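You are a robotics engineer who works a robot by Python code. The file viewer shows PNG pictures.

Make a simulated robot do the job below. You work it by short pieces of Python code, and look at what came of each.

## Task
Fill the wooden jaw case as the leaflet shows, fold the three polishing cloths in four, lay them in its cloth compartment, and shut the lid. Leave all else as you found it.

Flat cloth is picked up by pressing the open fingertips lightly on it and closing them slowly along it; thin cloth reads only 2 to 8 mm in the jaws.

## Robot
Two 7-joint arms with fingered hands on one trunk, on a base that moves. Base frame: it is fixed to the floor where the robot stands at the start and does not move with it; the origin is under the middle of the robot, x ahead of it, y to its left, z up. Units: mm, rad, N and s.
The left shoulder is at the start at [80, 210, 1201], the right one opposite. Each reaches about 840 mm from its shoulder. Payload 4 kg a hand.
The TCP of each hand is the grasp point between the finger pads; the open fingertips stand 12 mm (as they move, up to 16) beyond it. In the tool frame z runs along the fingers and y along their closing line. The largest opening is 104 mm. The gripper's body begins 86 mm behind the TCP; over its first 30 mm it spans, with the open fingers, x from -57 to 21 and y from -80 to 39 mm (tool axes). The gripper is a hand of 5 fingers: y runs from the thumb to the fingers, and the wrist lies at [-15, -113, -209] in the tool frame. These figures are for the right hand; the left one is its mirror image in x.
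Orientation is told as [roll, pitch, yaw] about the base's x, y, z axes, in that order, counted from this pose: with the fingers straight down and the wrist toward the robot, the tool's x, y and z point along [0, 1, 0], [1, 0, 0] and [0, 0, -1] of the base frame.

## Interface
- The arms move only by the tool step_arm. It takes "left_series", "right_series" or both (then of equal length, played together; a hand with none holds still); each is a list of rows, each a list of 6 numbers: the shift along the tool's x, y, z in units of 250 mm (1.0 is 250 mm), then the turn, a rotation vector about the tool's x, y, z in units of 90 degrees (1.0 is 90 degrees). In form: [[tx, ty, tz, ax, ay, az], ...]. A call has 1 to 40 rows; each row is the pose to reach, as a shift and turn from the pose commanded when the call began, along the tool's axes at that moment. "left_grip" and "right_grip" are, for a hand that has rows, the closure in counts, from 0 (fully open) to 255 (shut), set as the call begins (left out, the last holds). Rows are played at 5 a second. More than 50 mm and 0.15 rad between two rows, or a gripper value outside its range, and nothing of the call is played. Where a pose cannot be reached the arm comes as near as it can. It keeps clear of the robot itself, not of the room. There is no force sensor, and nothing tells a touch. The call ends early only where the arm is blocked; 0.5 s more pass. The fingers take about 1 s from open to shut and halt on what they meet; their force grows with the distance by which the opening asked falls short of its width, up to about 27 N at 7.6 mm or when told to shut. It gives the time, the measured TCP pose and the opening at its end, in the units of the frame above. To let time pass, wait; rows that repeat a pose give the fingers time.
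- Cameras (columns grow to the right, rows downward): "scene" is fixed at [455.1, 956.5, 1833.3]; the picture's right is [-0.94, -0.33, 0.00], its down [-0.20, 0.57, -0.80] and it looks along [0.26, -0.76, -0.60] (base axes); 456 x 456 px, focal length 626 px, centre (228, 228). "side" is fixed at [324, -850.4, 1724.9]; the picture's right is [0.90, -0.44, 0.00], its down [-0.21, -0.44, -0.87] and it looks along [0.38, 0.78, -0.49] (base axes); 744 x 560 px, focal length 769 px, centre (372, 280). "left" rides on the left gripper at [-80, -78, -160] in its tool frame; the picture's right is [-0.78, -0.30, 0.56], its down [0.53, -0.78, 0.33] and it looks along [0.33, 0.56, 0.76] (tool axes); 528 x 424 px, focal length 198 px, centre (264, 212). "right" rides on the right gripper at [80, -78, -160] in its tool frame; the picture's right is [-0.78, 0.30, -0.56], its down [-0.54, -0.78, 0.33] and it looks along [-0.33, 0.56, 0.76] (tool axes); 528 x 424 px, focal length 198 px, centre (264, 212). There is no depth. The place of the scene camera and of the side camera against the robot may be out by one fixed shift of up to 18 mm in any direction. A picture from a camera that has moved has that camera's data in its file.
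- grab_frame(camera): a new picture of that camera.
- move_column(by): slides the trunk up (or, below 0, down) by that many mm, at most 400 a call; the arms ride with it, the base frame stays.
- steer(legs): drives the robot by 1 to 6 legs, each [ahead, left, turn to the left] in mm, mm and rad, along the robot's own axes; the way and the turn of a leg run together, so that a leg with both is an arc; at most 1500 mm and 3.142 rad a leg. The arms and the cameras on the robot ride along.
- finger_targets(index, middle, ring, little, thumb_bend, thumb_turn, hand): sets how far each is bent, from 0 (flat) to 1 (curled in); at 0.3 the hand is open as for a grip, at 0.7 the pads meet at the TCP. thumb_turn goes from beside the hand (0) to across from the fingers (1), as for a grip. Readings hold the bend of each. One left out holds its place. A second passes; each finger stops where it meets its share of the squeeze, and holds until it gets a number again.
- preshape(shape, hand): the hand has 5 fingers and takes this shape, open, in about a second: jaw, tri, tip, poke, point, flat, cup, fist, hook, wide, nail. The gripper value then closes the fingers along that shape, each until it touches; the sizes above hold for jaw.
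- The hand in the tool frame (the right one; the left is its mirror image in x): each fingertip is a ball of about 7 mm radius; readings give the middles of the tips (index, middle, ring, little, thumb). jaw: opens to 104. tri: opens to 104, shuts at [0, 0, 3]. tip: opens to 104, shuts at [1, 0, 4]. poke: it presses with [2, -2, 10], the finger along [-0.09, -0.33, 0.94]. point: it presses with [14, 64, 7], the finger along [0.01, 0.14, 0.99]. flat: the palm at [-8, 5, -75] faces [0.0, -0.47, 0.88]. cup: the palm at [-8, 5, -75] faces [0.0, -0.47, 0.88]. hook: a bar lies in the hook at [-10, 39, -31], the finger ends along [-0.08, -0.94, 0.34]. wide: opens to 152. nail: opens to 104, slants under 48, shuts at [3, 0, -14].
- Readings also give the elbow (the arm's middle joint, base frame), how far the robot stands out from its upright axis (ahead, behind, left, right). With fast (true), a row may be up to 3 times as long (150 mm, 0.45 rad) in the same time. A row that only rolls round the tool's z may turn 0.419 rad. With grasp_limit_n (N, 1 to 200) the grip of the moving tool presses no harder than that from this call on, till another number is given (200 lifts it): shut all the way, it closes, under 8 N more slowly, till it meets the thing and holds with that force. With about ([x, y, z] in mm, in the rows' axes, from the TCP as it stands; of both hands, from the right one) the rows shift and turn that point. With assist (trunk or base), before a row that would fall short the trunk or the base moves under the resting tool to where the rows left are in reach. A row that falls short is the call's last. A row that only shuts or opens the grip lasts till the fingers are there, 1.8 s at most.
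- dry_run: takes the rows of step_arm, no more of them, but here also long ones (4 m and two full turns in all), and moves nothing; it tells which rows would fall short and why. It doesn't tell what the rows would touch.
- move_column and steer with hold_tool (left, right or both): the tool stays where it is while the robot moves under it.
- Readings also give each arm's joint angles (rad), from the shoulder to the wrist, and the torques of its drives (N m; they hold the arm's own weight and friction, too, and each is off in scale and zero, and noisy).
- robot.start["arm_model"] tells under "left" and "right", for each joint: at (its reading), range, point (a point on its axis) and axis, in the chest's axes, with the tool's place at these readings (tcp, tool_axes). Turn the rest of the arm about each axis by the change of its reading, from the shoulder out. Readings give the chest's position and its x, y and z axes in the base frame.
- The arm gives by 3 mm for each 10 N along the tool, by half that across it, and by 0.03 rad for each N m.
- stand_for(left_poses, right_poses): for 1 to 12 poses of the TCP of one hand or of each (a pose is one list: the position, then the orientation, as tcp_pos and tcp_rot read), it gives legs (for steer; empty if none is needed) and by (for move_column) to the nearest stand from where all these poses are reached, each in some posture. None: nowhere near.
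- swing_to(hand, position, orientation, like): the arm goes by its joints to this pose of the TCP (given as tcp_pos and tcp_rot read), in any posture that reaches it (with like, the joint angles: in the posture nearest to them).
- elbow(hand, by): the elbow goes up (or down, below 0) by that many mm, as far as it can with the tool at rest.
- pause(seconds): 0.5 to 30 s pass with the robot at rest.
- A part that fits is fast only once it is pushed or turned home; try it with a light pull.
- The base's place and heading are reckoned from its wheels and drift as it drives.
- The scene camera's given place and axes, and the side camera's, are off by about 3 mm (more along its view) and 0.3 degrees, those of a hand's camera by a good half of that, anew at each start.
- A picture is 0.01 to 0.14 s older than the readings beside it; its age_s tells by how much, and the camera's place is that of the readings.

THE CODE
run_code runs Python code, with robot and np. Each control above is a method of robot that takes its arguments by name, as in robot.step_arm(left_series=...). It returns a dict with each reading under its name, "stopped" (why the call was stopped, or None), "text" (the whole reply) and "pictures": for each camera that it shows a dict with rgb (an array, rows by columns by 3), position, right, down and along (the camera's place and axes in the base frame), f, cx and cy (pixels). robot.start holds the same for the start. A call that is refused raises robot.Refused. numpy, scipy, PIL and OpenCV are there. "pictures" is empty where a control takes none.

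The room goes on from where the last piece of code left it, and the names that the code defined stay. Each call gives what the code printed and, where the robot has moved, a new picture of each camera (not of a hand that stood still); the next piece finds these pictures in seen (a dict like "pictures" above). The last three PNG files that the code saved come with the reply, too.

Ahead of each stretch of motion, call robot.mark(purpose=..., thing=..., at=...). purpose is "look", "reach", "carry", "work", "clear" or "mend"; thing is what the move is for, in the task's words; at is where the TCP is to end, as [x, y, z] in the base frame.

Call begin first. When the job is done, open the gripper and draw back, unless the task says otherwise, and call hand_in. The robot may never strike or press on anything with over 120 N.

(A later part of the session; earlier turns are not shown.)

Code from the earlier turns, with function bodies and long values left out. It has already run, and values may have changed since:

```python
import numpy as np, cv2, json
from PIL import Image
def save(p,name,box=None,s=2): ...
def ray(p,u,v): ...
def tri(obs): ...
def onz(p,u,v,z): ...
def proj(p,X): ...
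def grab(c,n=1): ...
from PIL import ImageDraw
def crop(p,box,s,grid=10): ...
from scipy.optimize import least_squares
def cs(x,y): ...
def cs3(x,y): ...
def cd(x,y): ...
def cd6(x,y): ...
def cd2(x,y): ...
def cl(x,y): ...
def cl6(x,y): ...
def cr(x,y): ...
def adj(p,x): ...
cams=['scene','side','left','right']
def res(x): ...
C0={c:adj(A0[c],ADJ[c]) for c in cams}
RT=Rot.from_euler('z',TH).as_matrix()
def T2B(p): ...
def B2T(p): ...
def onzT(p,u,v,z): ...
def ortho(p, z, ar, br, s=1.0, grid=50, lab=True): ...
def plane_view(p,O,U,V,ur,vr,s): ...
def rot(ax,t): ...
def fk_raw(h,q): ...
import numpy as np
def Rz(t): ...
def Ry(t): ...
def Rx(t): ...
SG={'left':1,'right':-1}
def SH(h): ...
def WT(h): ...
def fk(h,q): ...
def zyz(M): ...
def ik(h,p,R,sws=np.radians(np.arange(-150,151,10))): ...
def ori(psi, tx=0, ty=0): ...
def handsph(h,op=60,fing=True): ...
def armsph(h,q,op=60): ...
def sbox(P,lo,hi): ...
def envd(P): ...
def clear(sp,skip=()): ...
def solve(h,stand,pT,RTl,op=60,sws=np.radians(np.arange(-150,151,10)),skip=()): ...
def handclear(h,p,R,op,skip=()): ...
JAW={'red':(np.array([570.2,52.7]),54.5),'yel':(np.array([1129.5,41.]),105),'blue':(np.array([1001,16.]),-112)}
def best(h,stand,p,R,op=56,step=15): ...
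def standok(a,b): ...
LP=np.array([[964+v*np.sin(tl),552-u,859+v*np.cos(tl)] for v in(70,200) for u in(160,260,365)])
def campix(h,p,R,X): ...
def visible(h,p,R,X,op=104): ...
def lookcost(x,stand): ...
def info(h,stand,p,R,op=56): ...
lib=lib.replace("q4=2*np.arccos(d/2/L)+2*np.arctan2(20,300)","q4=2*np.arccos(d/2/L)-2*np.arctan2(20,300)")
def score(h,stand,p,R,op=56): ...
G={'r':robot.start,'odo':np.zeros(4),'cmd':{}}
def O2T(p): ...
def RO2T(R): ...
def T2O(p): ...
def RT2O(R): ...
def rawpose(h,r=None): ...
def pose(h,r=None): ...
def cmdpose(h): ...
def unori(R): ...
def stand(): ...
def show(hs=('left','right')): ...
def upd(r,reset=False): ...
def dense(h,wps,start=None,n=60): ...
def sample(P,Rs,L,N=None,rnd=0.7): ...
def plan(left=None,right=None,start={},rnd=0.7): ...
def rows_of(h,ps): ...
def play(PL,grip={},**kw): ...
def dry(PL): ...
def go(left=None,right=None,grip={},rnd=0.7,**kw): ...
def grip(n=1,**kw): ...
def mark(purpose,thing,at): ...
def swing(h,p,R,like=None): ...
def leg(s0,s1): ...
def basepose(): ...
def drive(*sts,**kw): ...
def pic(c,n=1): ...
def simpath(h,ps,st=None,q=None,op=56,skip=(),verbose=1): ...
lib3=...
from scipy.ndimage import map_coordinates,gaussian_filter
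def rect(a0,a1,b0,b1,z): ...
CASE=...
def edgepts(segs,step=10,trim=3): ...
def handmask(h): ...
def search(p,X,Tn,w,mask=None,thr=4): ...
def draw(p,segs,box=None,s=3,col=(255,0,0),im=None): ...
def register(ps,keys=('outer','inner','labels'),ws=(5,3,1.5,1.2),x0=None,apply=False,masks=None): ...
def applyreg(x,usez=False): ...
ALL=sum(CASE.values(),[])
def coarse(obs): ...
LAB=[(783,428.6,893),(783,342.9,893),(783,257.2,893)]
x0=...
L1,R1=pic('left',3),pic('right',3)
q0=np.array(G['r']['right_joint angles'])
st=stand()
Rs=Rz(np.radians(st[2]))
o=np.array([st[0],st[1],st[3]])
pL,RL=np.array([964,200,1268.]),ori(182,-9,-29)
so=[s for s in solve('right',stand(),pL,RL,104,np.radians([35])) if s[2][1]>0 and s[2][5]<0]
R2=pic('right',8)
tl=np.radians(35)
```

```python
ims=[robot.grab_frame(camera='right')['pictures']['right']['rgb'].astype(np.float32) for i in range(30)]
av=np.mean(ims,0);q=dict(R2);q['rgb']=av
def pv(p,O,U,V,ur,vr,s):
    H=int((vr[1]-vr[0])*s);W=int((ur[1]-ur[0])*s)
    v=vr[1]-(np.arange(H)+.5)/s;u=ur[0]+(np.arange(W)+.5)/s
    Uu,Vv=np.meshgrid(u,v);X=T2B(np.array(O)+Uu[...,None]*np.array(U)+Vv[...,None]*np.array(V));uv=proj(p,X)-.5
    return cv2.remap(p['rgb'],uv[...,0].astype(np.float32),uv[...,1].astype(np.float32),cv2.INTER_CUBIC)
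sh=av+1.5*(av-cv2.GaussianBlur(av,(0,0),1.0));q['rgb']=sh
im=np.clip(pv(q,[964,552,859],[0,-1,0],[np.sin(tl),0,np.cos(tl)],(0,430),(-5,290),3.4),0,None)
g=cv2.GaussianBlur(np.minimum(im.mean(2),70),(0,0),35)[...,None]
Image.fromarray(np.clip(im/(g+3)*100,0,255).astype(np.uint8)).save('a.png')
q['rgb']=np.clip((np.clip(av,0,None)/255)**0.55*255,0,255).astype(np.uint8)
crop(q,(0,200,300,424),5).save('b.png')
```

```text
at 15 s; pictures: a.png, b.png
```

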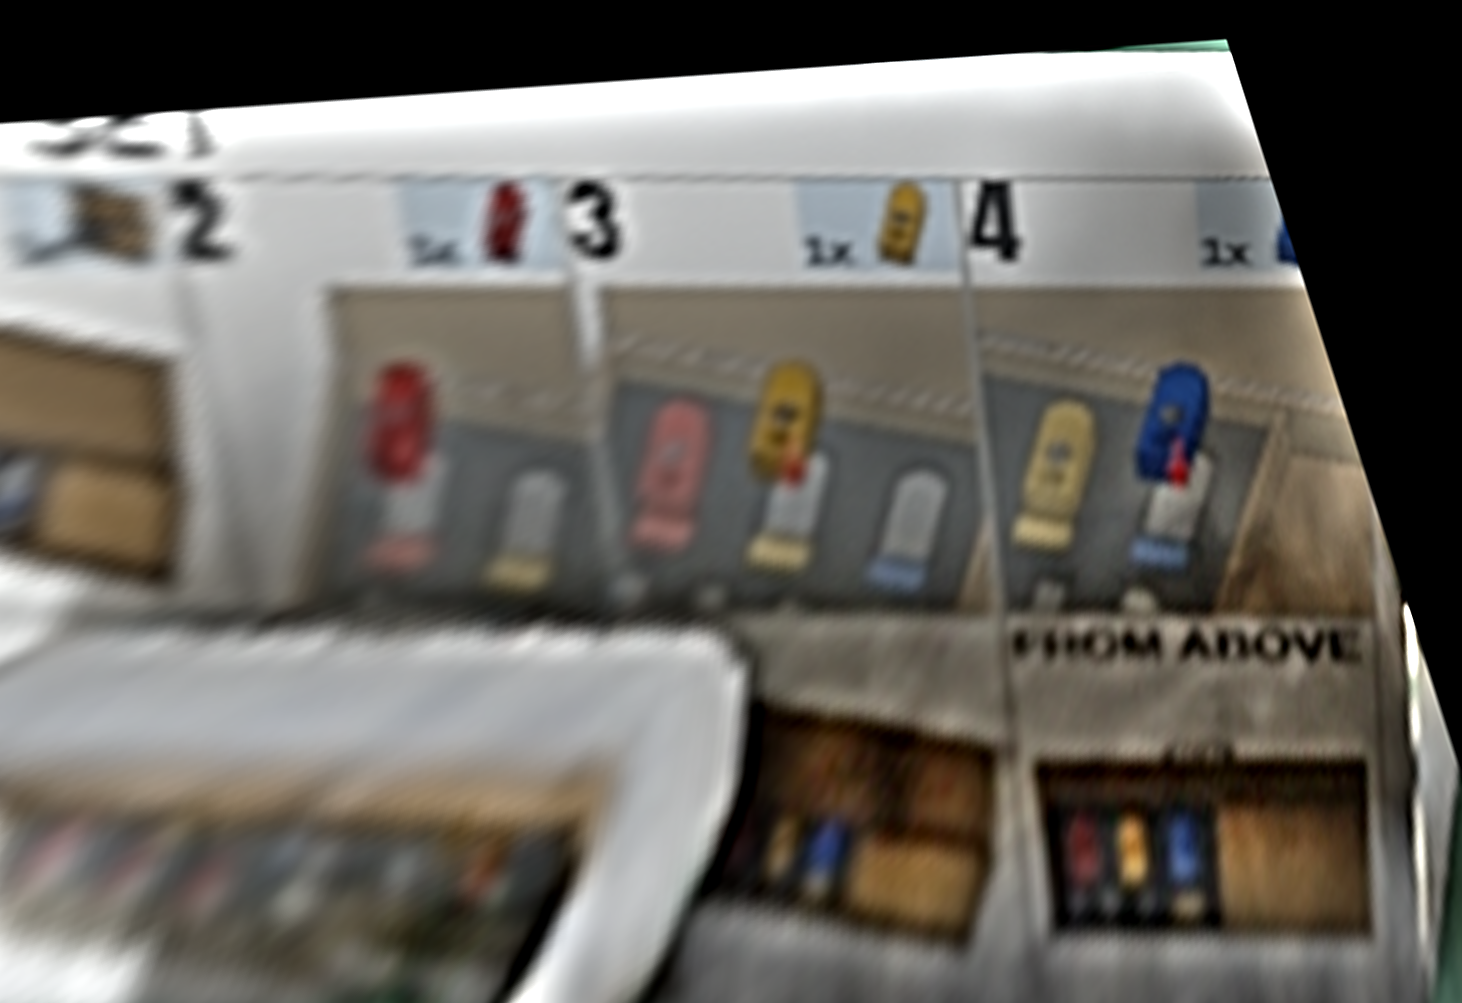

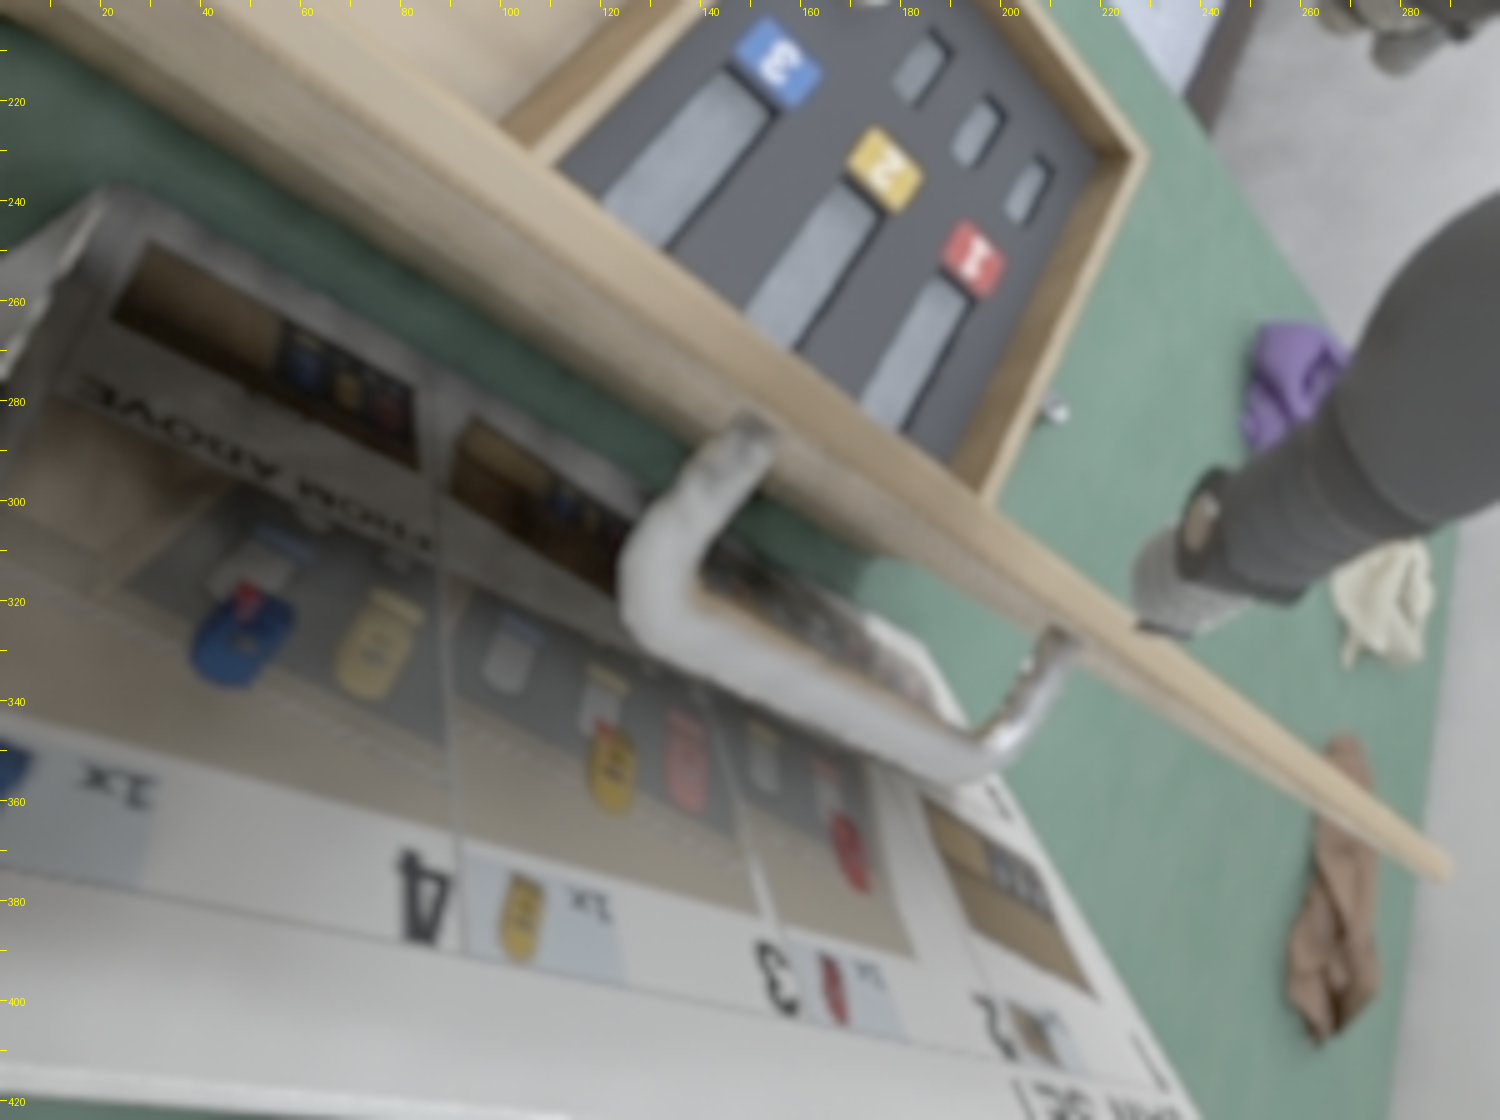

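```python
lib=lib.replace("(-28,g*.45+23,-50,10),(-46,g*.45+20,-55,10),(-30,10,-25,12),(-46,10,-35,12)","(-28,28,-45,10),(-46,24,-52,10),(-26,3,-38,10),(-42,2,-46,10)")
lib=lib.replace("o['lid']=sbox(Q,[0,-49.5,0],[10,493,292])","o['lid']=np.minimum(sbox(Q,[0,-49.5,0],[10,493,292]),sbox(Q,[0,150,235],[60,295,280]))")
open('lib.py','w').write(lib);exec(lib)
w=[([975,-20,1300],ori(172,0,-15)),([1020,-135,1260],ori(160,5,0)),([1022,-125,1010],ori(158,8,0)),([1024,-60,965],ori(158,8,0))]
PL=plan(right=w);simpath('right',PL['right'],verbose=2);dry(PL)
```

```text
0 [ 964.  188. 1270.] [-179.   -9.  -28.] 36 [ 0.74  1.39 -0.64  0.66  1.59 -1.72 -1.88] (45.9, 'wall', 28)
1 [ 966.  151. 1276.] [180.  -7. -26.] 36 [ 0.83  1.33 -0.65  0.89  1.59 -1.76 -1.71] (49.8, 'wall', 28)
2 [ 968.  110. 1282.] [178.  -6. -23.] 36 [ 0.93  1.28 -0.65  1.1   1.59 -1.8  -1.56] (54.5, 'wall', 28)
3 [ 970.   69. 1287.] [176.  -4. -20.] 36 [ 1.01  1.24 -0.66  1.27  1.61 -1.86 -1.42] (59.5, 'wall', 28)
4 [ 972.   28. 1293.] [174.  -2. -18.] 39 [ 1.12  1.25 -0.7   1.42  1.68 -1.88 -1.29] (59.7, 'wall', 35)
5 [ 976.  -13. 1297.] [172.  -0. -15.] 42 [ 1.24  1.26 -0.74  1.54  1.76 -1.9  -1.18] (47.0, 'wall', 35)
6 [ 987.  -51. 1289.] [169.   1. -11.] 45 [ 1.35  1.26 -0.8   1.61  1.81 -1.93 -1.1 ] (38.5, 'wall', 35)
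7 [1002.  -88. 1276.] [165.   3.  -6.] 48 [ 1.47  1.26 -0.85  1.67  1.85 -1.95 -1.05] (34.3, 'wall', 35)
8 [1015. -122. 1262.] [161.   4.  -2.] 54 [ 1.61  1.29 -0.96  1.71  1.91 -1.94 -1.03] (31.4, 'wall', 35)
9 [1020. -134. 1230.] [160.   5.   0.] 57 [ 1.68  1.25 -1.06  1.74  1.86 -1.89 -1.07] (37.1, 'wall', 35)
10 [1021. -132. 1189.] [159.   6.   0.] 57 [ 1.72  1.17 -1.15  1.76  1.76 -1.84 -1.13] (30.7, 'lid', 11)
11 [1021. -130. 1147.] [159.   6.   0.] 57 [ 1.75  1.09 -1.24  1.75  1.65 -1.79 -1.2 ] (17.9, 'lid', 11)
12 [1021. -129. 1106.] [159.   7.   0.] 57 [ 1.78  1.01 -1.33  1.73  1.56 -1.73 -1.26] (14.5, 'lid', 20)
13 [1022. -127. 1064.] [158.   7.   0.] 57 [ 1.8   0.95 -1.42  1.69  1.47 -1.66 -1.33] (12.3, 'lid', 20)
14 [1022. -124. 1024.] [158.   8.   0.] 57 [ 1.81  0.89 -1.49  1.63  1.39 -1.59 -1.39] (10.1, 'lid', 20)
15 [1023. -101.  994.] [158.   8.   0.] 57 [ 1.72  0.86 -1.5   1.51  1.36 -1.51 -1.43] (1.5, 'lid', 20)
16 [1024.  -71.  972.] [158.   8.   0.] 57 [ 1.59  0.85 -1.46  1.38  1.35 -1.46 -1.45] (-0.4, 'lid', 17)
17 [1024.  -60.  965.] [158.   8.   0.] 57 [ 1.54  0.85 -1.44  1.33  1.35 -1.44 -1.46] (-5.4, 'lid', 14)
right rows 18 clear (-5.4, 'lid', 14, 17) margin (0.05, 6, 7) end sw 57 [ 1.54  0.85 -1.44  1.33  1.35 -1.44 -1.46]
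['every row is in reach']
at 15 s; pictures: scene, side
```

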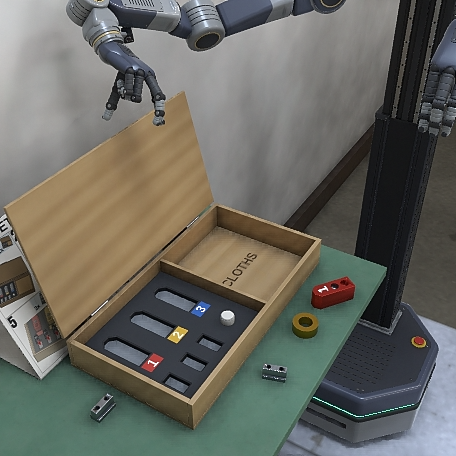

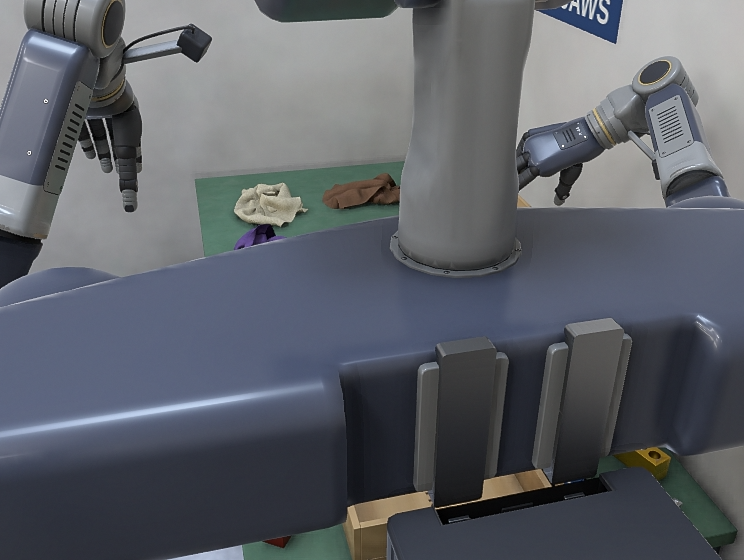

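```python
w=[([985,-20,1300],ori(165,0,-15)),([1030,-140,1255],ori(145,3,0)),([1040,-140,1080],ori(138,3,0)),([1045,-85,965],ori(142,5,0))]
PL=plan(right=w);simpath('right',PL['right']);dry(PL)
mark('reach','jaw 3 (blue)',w[-1][0])
play(PL,{'right':128});show(['right']);print(G['r']['right_fingertips'],G['r']['right_bend'])
R3=pic('right',4)
def jawsegs(c,nose,z0=859,R=None,bottom=False,L=95,W=35,H=40):
    pl=np.array([(-L/2,-W/2),(L/2-12,-W/2),(L/2,-7),(L/2,7),(L/2-12,W/2),(-L/2,W/2)]);R=Rz(np.radians(nose)) if R is None else R;o=np.array([c[0],c[1],z0+H/2])
    f=lambda p,z:o+R@[p[0],p[1],z]
    s=[(f(pl[i],H/2),f(pl[(i+1)%6],H/2)) for i in range(6)]
    if bottom:s+=[(f(pl[i],-H/2),f(pl[(i+1)%6],-H/2)) for i in range(6)]+[(f(p,H/2),f(p,-H/2)) for p in pl]
    return s
draw(R3,ALL+jawsegs(*JAW['blue'],bottom=True)+jawsegs(*JAW['yel'],bottom=True),None,2.6).save('a.png')
```

```text
right rows 17 clear (24.1, 'wall', 28, 16) margin (-0.01, 1, 12) end sw 36 [ 1.67  0.59 -1.16  1.4   1.09 -1.57 -1.41]
['every row is in reach']
right joints allow a turn about the tool's z of: [2.094, -2.269]
t 19.1 stopped None stand [ 621.3 -445.7   90.7 1395.1]
right [1048.1  -82.1  964.7] [142.2   5.   -0.1] open 51.4 tri q [1.667, 0.63, -1.194, 1.382, 1.131, -1.532, -1.403] elb [ 996. -397. 1147.]
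[[8.8, 32.6, 4.2], [-8.8, 32.8, 3.4], [-24.7, -7.4, -55.5], [-35.8, -8.2, -60.6], [0.5, -34.2, 2.7]] [0.5, 0.5, 0.95, 0.96, 0.5, 1.0]
at 19 s; pictures: scene, right, side, a.png
```

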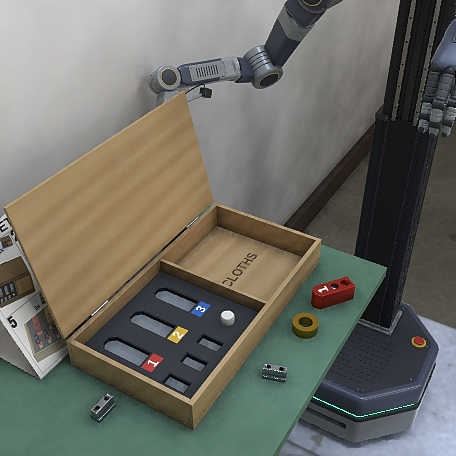

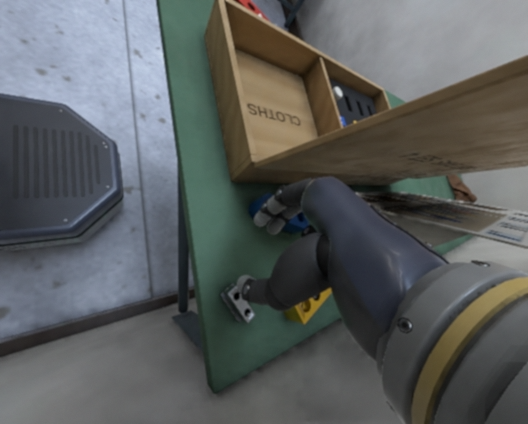

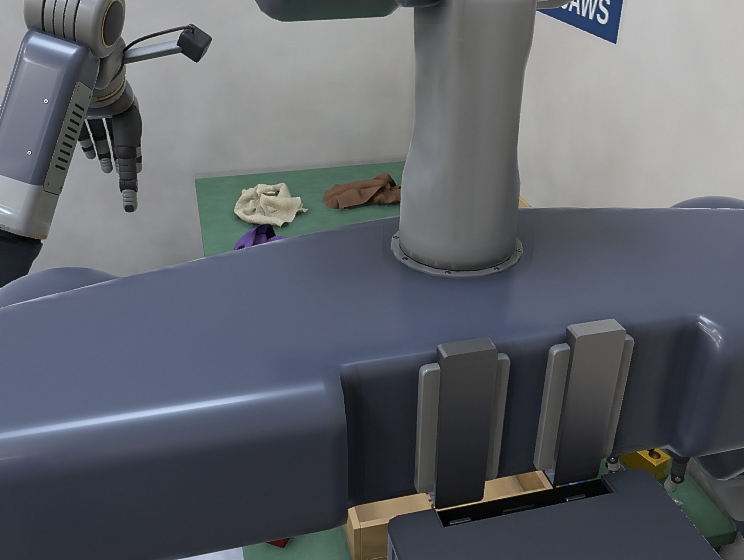

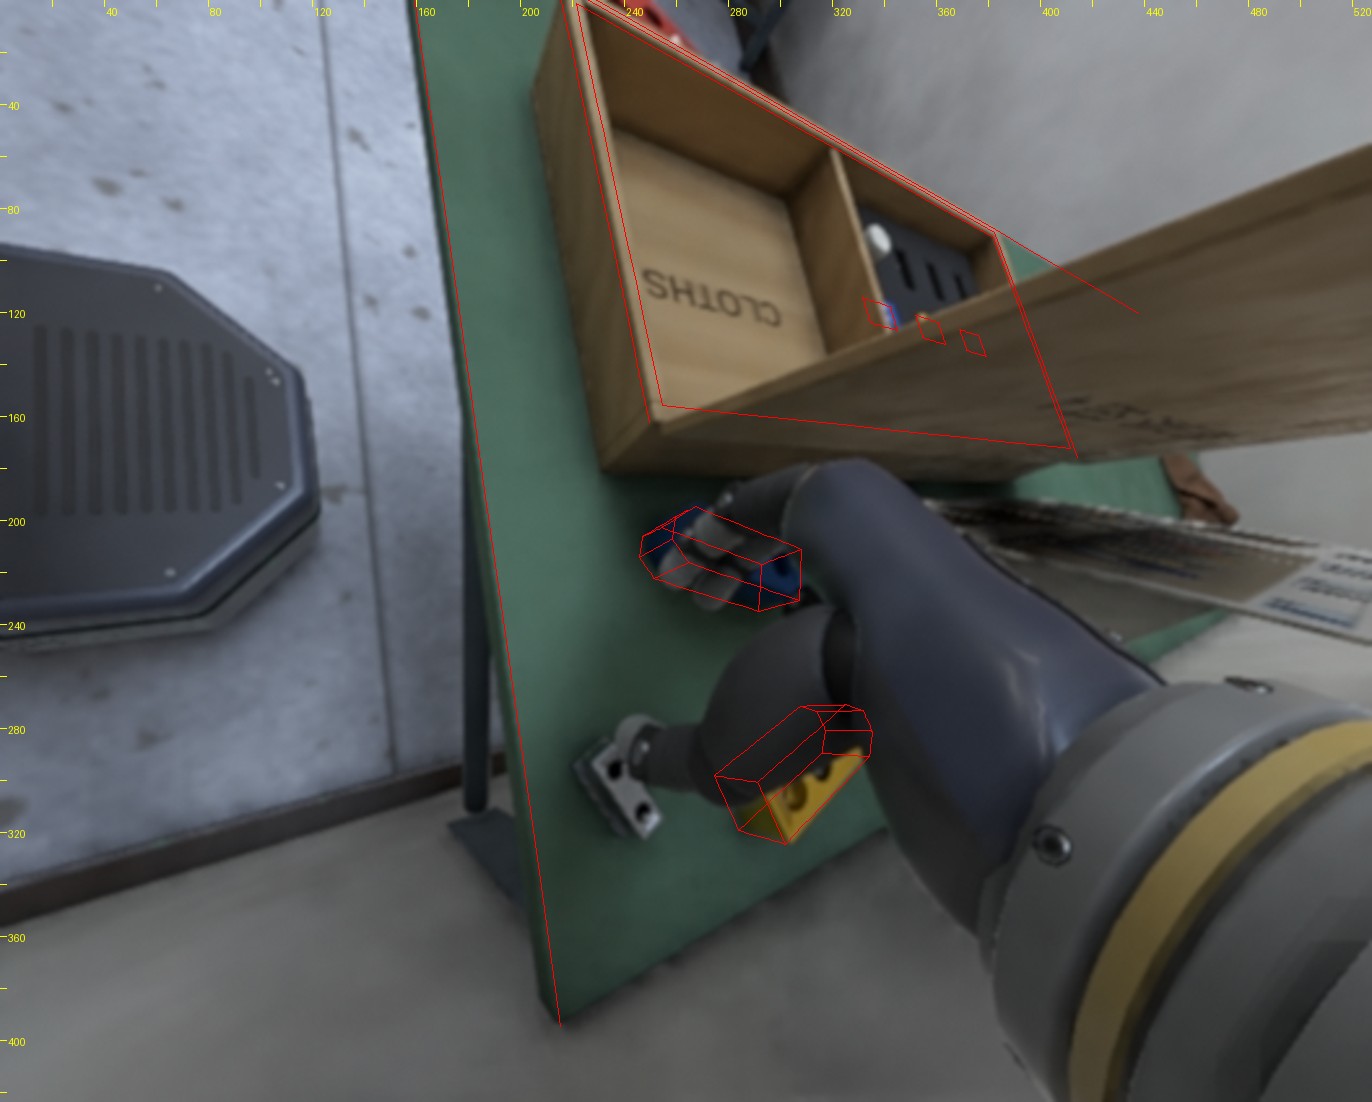

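```python
def toolplane(p,h,x,s=6,yr=(-90,90),zr=(-120,30),ps=None):
    P,R=ps or pose(h);im=plane_view(p,P+R@[x,0,0],R[:,1],-R[:,2],yr,(-zr[1],-zr[0]),s);d=ImageDraw.Draw(im,'RGBA')
    for y in range(-80,yr[1],10):d.line([((y-yr[0])*s,0),((y-yr[0])*s,im.height)],fill=(255,255,0,70));d.text(((y-yr[0])*s+2,2),str(y),fill=(255,255,0))
    for z in range(-120,zr[1],10):d.line([(0,(z-zr[0])*s),(im.width,(z-zr[0])*s)],fill=(255,255,0,70));d.text((2,(z-zr[0])*s),str(z),fill=(255,255,0))
    return im
q=dict(R3);q['rgb']=((R3['rgb']/255)**0.6*255).astype(np.uint8)
toolplane(q,'right',8).save('a.png')
toolplane(C0['side'],'right',-20,ps=(B2T(robot.start['right_tcp_pos']),RT.T@rawpose('right',robot.start)[1])).save('b.png')
CASE['near']=[((646.2,-49.5,859),(936.2,-49.5,859)),((936.2,-49.5,859),(936.2,100,859)),((646.2,-49.5,928.7),(936.2,-49.5,928.7)),((656,-39.5,928.7),(926,-39.5,928.7)),((650,-116,859),(1200,-116,859)),((656.2,-39.5,928.7),(656.2,483,928.7)),((646.2,-49.5,928.7),(646.2,493,928.7))]
draw(q,CASE['near']+jawsegs(*JAW['blue'],bottom=True)+jawsegs(*JAW['yel'],bottom=True),(170,130,350,340),6).save('c.png')
```

```text
at 19 s; pictures: a.png, b.png, c.png
```

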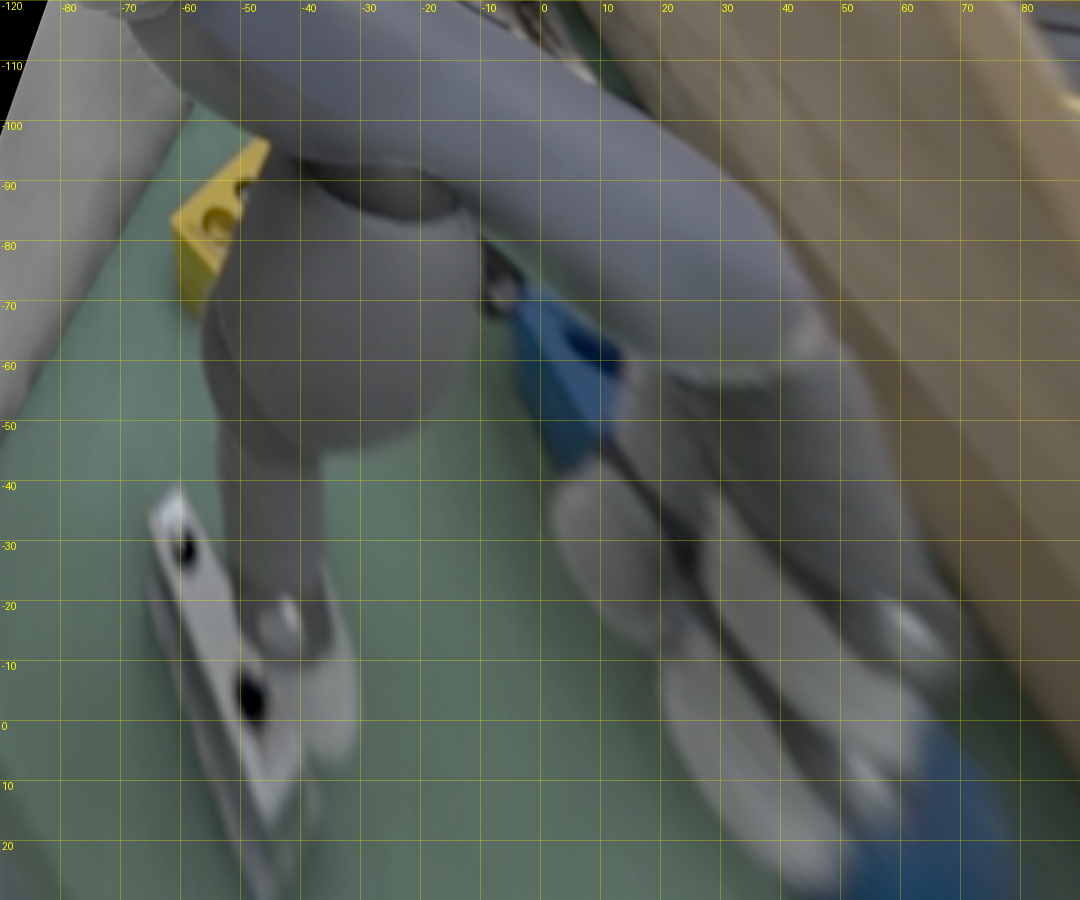

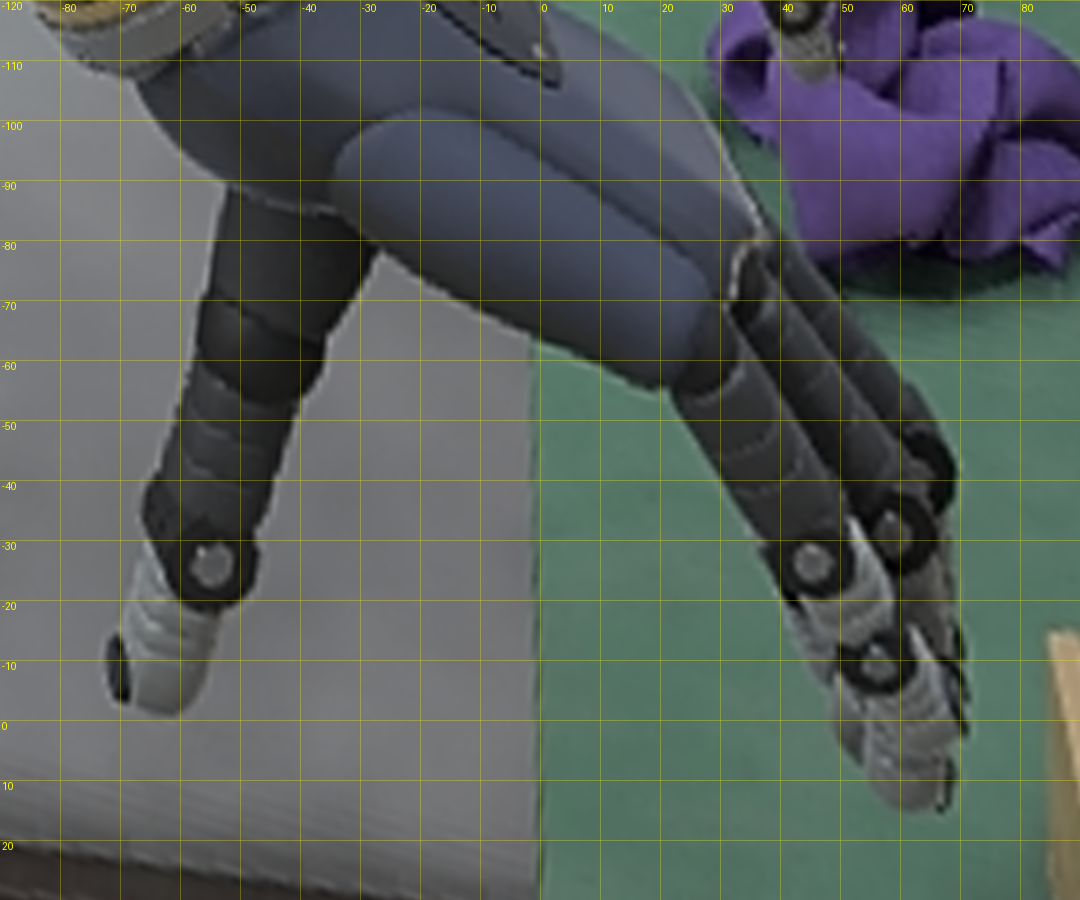

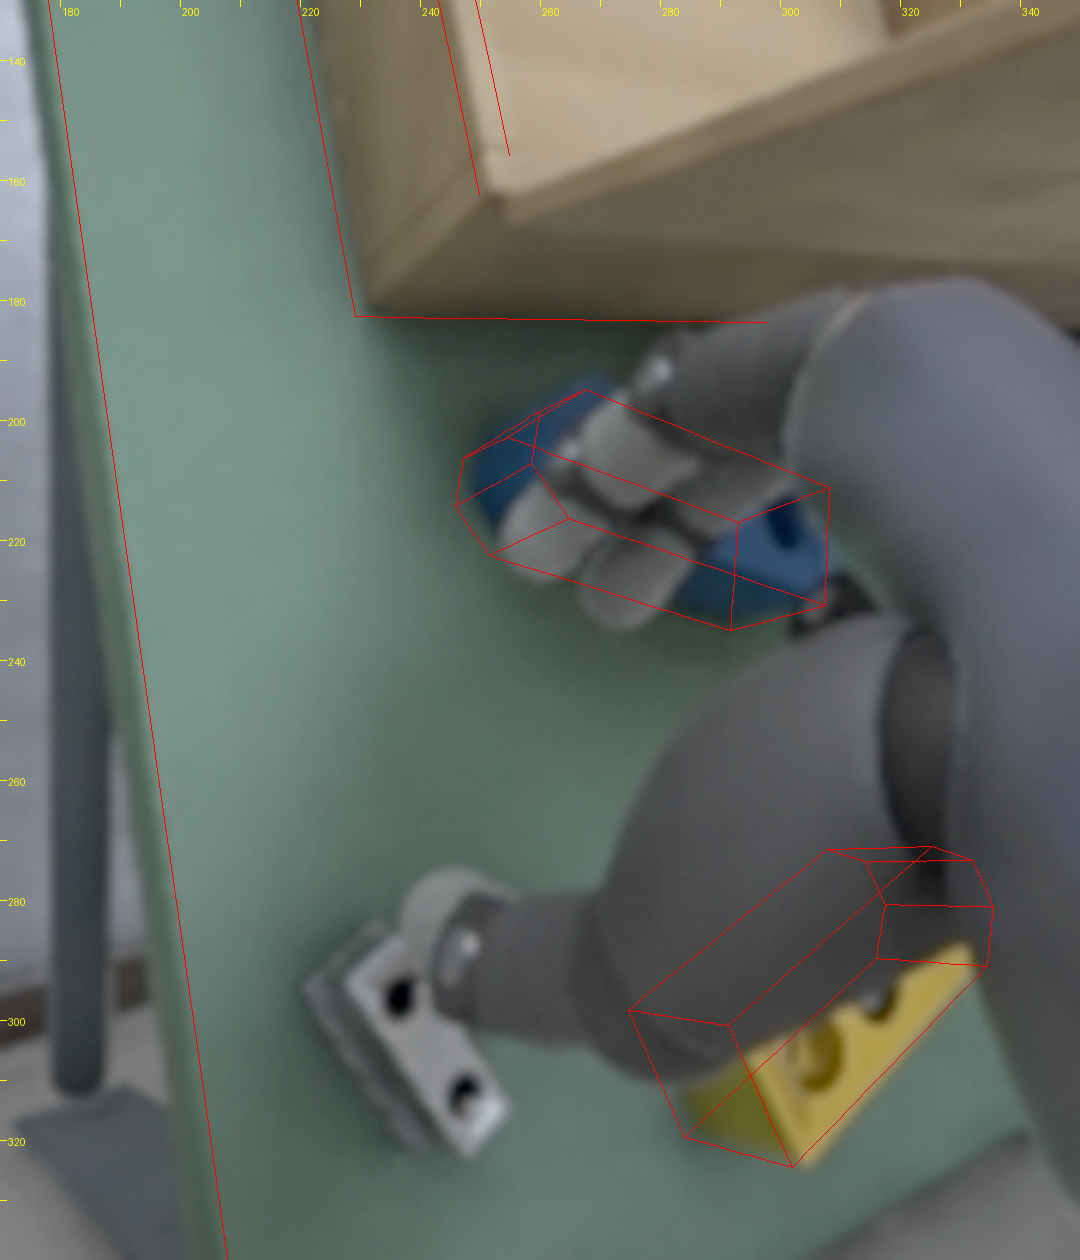

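```python
lib=lib.replace("for x in(6,-11):s+=[(x,g,3,8),(x,g*.8+13,-22,9),(x,g*.45+23,-50,10)]","for x,e in((8,0),(-9,1)):s+=[(x,g,3.5,7.5),(x,g*.8+13+4*e,-11,7.5),(x,g*.45+31+8*e,-30,8.5)]").replace("(x,20,-82,17)","(x,24,-78,17)")
open('lib.py','w').write(lib);exec(lib)
CASE['near2']=CASE['near'][:4]+CASE['near'][5:]
x=register([R3],keys=('near2',),x0=[-2,2.5,0,0],ws=(2,1.5),masks=[handmask('right')])
print('nut C holes',onzT(R3,170+400/6,130+997/6,884),onzT(R3,170+465/6,130+1094/6,884))
print('yel corners',onzT(R3,170+806/6,130+1166/6,899),onzT(R3,170+975/6,130+958/6,899),jawsegs(*JAW['yel'])[4])
print('blue',onzT(R3,170+790/6,130+522/6,899))
c=JAW['blue'][0]+12*np.array([0.375,0.927])
Rb=ori(158,-4,5)
w=[([1034,-10,945],ori(155,-2,5)),([c[0]+14,c[1]-5,928],Rb,.5),([c[0]+4,c[1]-1.5,910],Rb,.3),([c[0]+1,c[1],888],Rb,.3)]
PL=plan(right=w);simpath('right',PL['right'],op=48,verbose=2)
```

```text
case seen shifted by [ 1.25  1.56  3.31 -6.21] n 190 med 0.2
nut C holes [1098.6  -80.3  884. ] [1121.5  -69.7  884. ]
yel corners [1159.7    3.7  899. ] [1134.    76.2  899. ] (array([1103.408,   70.761,  899.   ]), array([1124.89 ,   -9.411,  899.   ]))
blue [1011.    48.2  899. ]
0 [1043.  -74.  962.] [144.   4.   1.] 39 [ 1.61  0.64 -1.17  1.33  1.16 -1.54 -1.42] (19.5, 'wall', 28)
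1 [1039.  -42.  953.] [149.   1.   3.] 42 [ 1.41  0.72 -1.1   1.12  1.26 -1.53 -1.52] (7.7, 'wall', 28)
2 [1033.  -10.  944.] [155.  -2.   5.] 45 [ 1.22  0.8  -1.05  0.89  1.36 -1.52 -1.63] (0.0, 'wall', 28)
3 [1025.    9.  935.] [157.  -3.   5.] 45 [ 1.11  0.84 -0.99  0.75  1.39 -1.51 -1.71] (2.4, 'wall', 28)
4 [1018.   21.  925.] [158.  -4.   5.] 45 [ 1.03  0.85 -0.96  0.65  1.4  -1.49 -1.76] (7.3, 'wall', 28)
5 [1012.   25.  915.] [158.  -4.   5.] 45 [ 1.    0.85 -0.96  0.61  1.4  -1.47 -1.78] (6.5, 'lid', 5)
6 [1009.   26.  903.] [158.  -4.   5.] 45 [ 0.97  0.84 -0.95  0.56  1.4  -1.45 -1.81] (6.2, 'lid', 5)
7 [1007.   27.  892.] [158.  -4.   5.] 45 [ 0.94  0.84 -0.93  0.51  1.41 -1.43 -1.84] (7.7, 'lid', 5)
8 [1006.   27.  888.] [158.  -4.   5.] 45 [ 0.93  0.84 -0.93  0.49  1.41 -1.42 -1.86] (8.6, 'lid', 5)
right rows 9 clear (0.0, 'wall', 28, 2) margin (0.26, 1, 0) end sw 45 [ 0.93  0.84 -0.93  0.49  1.41 -1.42 -1.86]
at 19 s; pictures: none, as the robot has not moved
```

```python
G['cmd'].pop('right',None)
c=JAW['blue'][0]+12*np.array([0.375,0.927])+[-0.5,1.5]
Rb=ori(158,-3,5)
w=[([1028,-8,945],ori(149,0,5)),([c[0]+11,c[1]-4,922],ori(157,-2,5),.5)]
PL=plan(right=w);simpath('right',PL['right'],op=48)
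mark('reach','jaw 3 (blue)',[c[0],c[1],888])
play(PL,{'right':135});show(['right'])
R4=pic('right',4);q=dict(R4);q['rgb']=((R4['rgb']/255)**0.6*255).astype(np.uint8)
draw(q,CASE['near']+jawsegs(*JAW['blue'],bottom=True),(150,130,350,320),6).save('c.png')
```

```text
right rows 6 clear (8.0, 'lid', 5, 5) margin (0.26, 1, 0) end sw 48 [ 1.04  0.86 -1.03  0.67  1.42 -1.45 -1.72]
right joints allow a turn about the tool's z of: [4.014, -0.524]
t 20.8 stopped None stand [ 621.8 -445.4   90.7 1395.7]
right [1015.3   23.4  921.3] [157.   -2.    5.1] open 48.9 tri q [1.049, 0.859, -1.047, 0.688, 1.433, -1.449, -1.707] elb [1027. -270. 1191.]
at 21 s; pictures: scene, right, side, c.png
```

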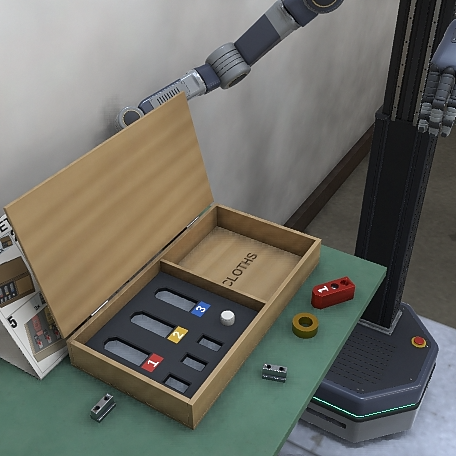

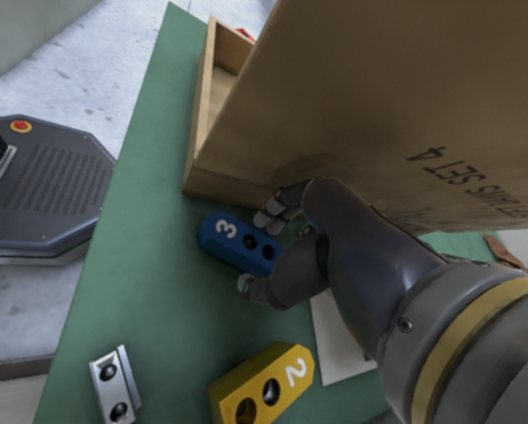

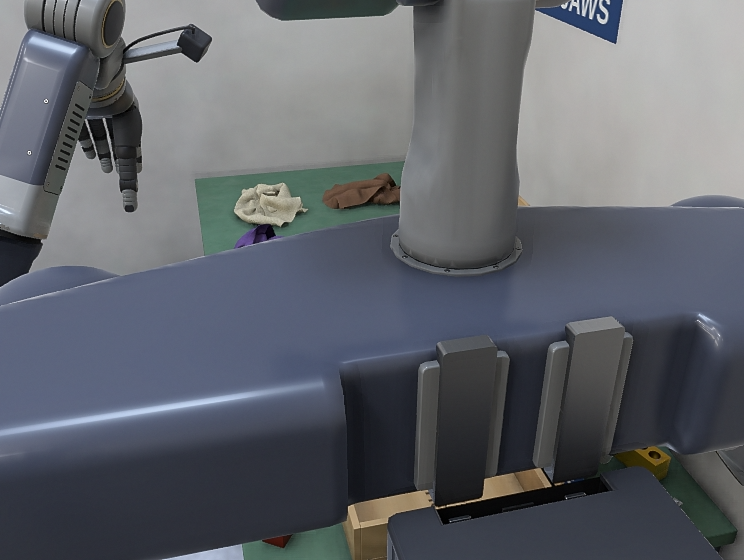

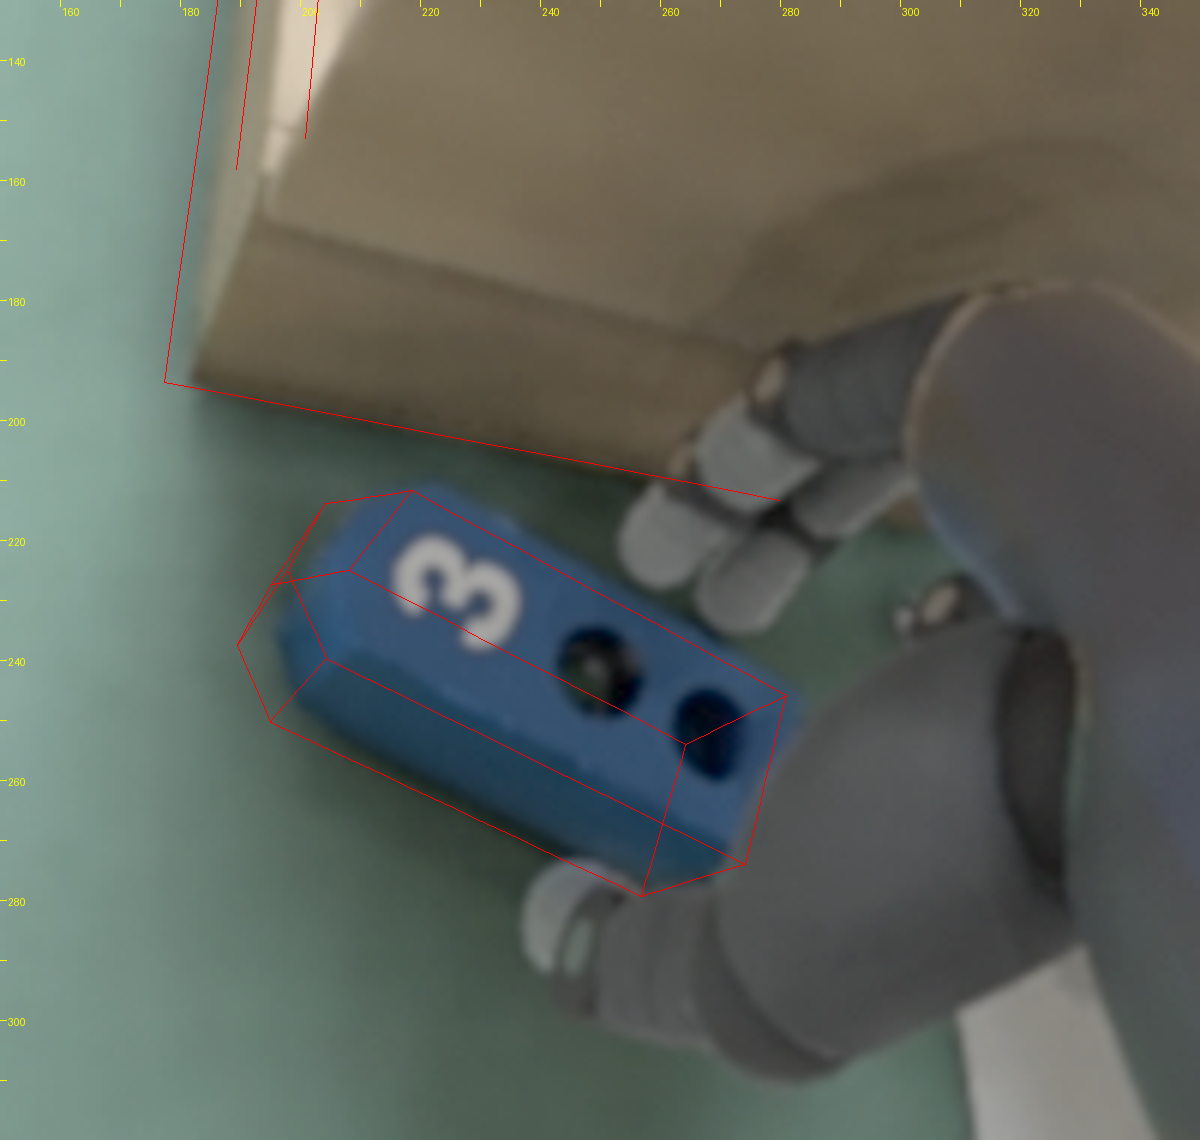

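```python
def jawfrom(p,h1,h2,z=899):
    a=onzT(p,*h1,z);b=onzT(p,*h2,z);d=(a-b)[:2];L=np.linalg.norm(d);d/=L;print('holes',a,b,L.round(1))
    return a[:2]+4.5*d,np.degrees(np.arctan2(d[1],d[0]))
cb,nb=jawfrom(R4,(150+600/6,130+673/6),(150+709/6,130+735/6));print(cb,nb)
print('corner',onzT(R4,150+191/6,130+378/6,859),'edge',onzT(R4,150+437/6,130+482/6,899),onzT(R4,150+803/6,130+692/6,899))
d=np.array([np.cos(np.radians(nb)),np.sin(np.radians(nb))]);g=cb-9*d;print(g)
assert np.linalg.norm(g-c)<7
Rb=ori(nb+270,-3,5)
ok=go(right=[([g[0]+4.5,g[1]-1.5,909],Rb,.3),([g[0]+.5,g[1],887],Rb,.3)])
if ok:grip(right=255,n=2)
print(G['r']['right_fingertips'],G['r']['right_joint torques'])
```

```text
holes [1001.8   25.6  899. ] [1011.7   47.9  899. ] 24.4
[999.974  21.487] -113.93864553878745
corner [934.1 -44.7 859. ] edge [968.9  -5.9 899. ] [1001.5   70.7  899. ]
[1003.626   29.713]
right joints allow a turn about the tool's z of: [3.84, -0.349]
t 22.1 stopped None stand [ 621.8 -445.4   90.7 1395.7]
right [1003.    27.6  885.9] [156.   -2.8   5. ] open 48.9 tri q [0.969, 0.833, -1.011, 0.55, 1.449, -1.372, -1.792] elb [1015. -256. 1186.]
right joints allow a turn about the tool's z of: [3.84, -0.349]
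t 23.8 stopped None stand [ 621.7 -445.7   90.7 1395.7]
right [1003.3   27.3  885.9] [156.1  -2.9   5. ] open 27.1 tri q [0.967, 0.833, -1.012, 0.548, 1.449, -1.374, -1.792] elb [1016. -256. 1186.]
[[7.7, 21.3, 4.1], [-8.1, 21.9, 3.9], [-24.8, -7.3, -62.4], [-36.8, -8.8, -67.3], [0.4, -21.9, 2.9]] [-0.72, 12.14, 2.6, 3.76, 0.87, -0.31, 0.08]
at 24 s; pictures: scene, right, side
```

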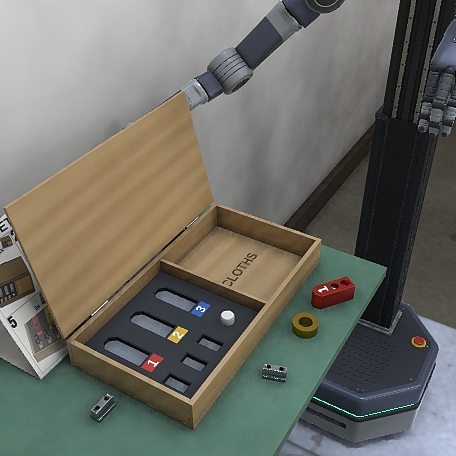

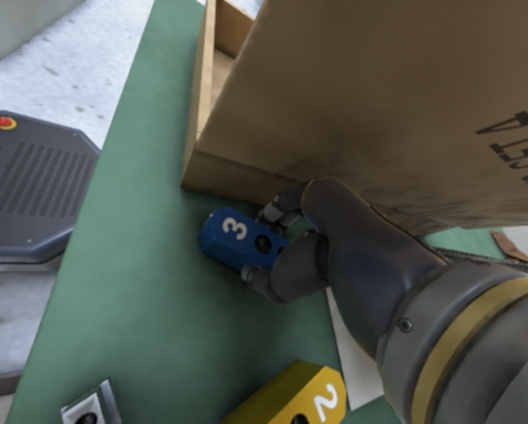

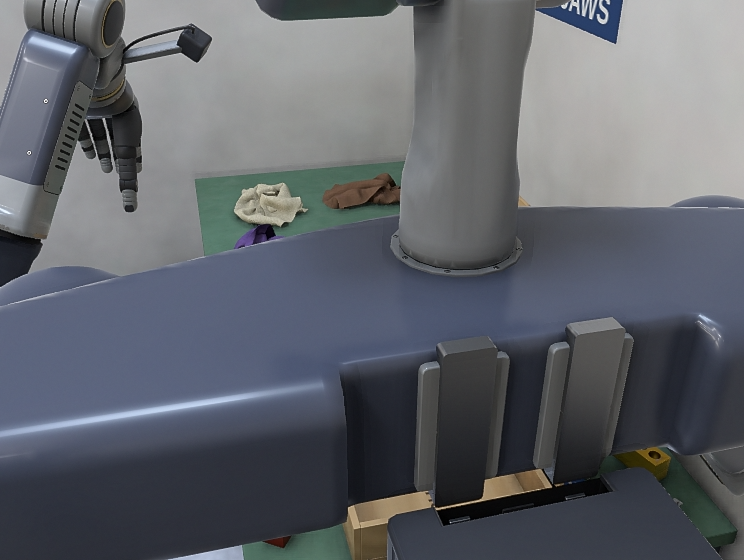

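```python
def gam(p,g=0.6):
    q=dict(p);q['rgb']=((p['rgb']/255)**g*255).astype(np.uint8);return q
R5=pic('right',4)
draw(gam(R5),jawsegs(cb,nb,bottom=True),(180,170,330,310),8).save('c.png')
crop(gam(R5),(180,170,330,310),8).save('b.png')
```

```text
at 24 s; pictures: c.png, b.png
```

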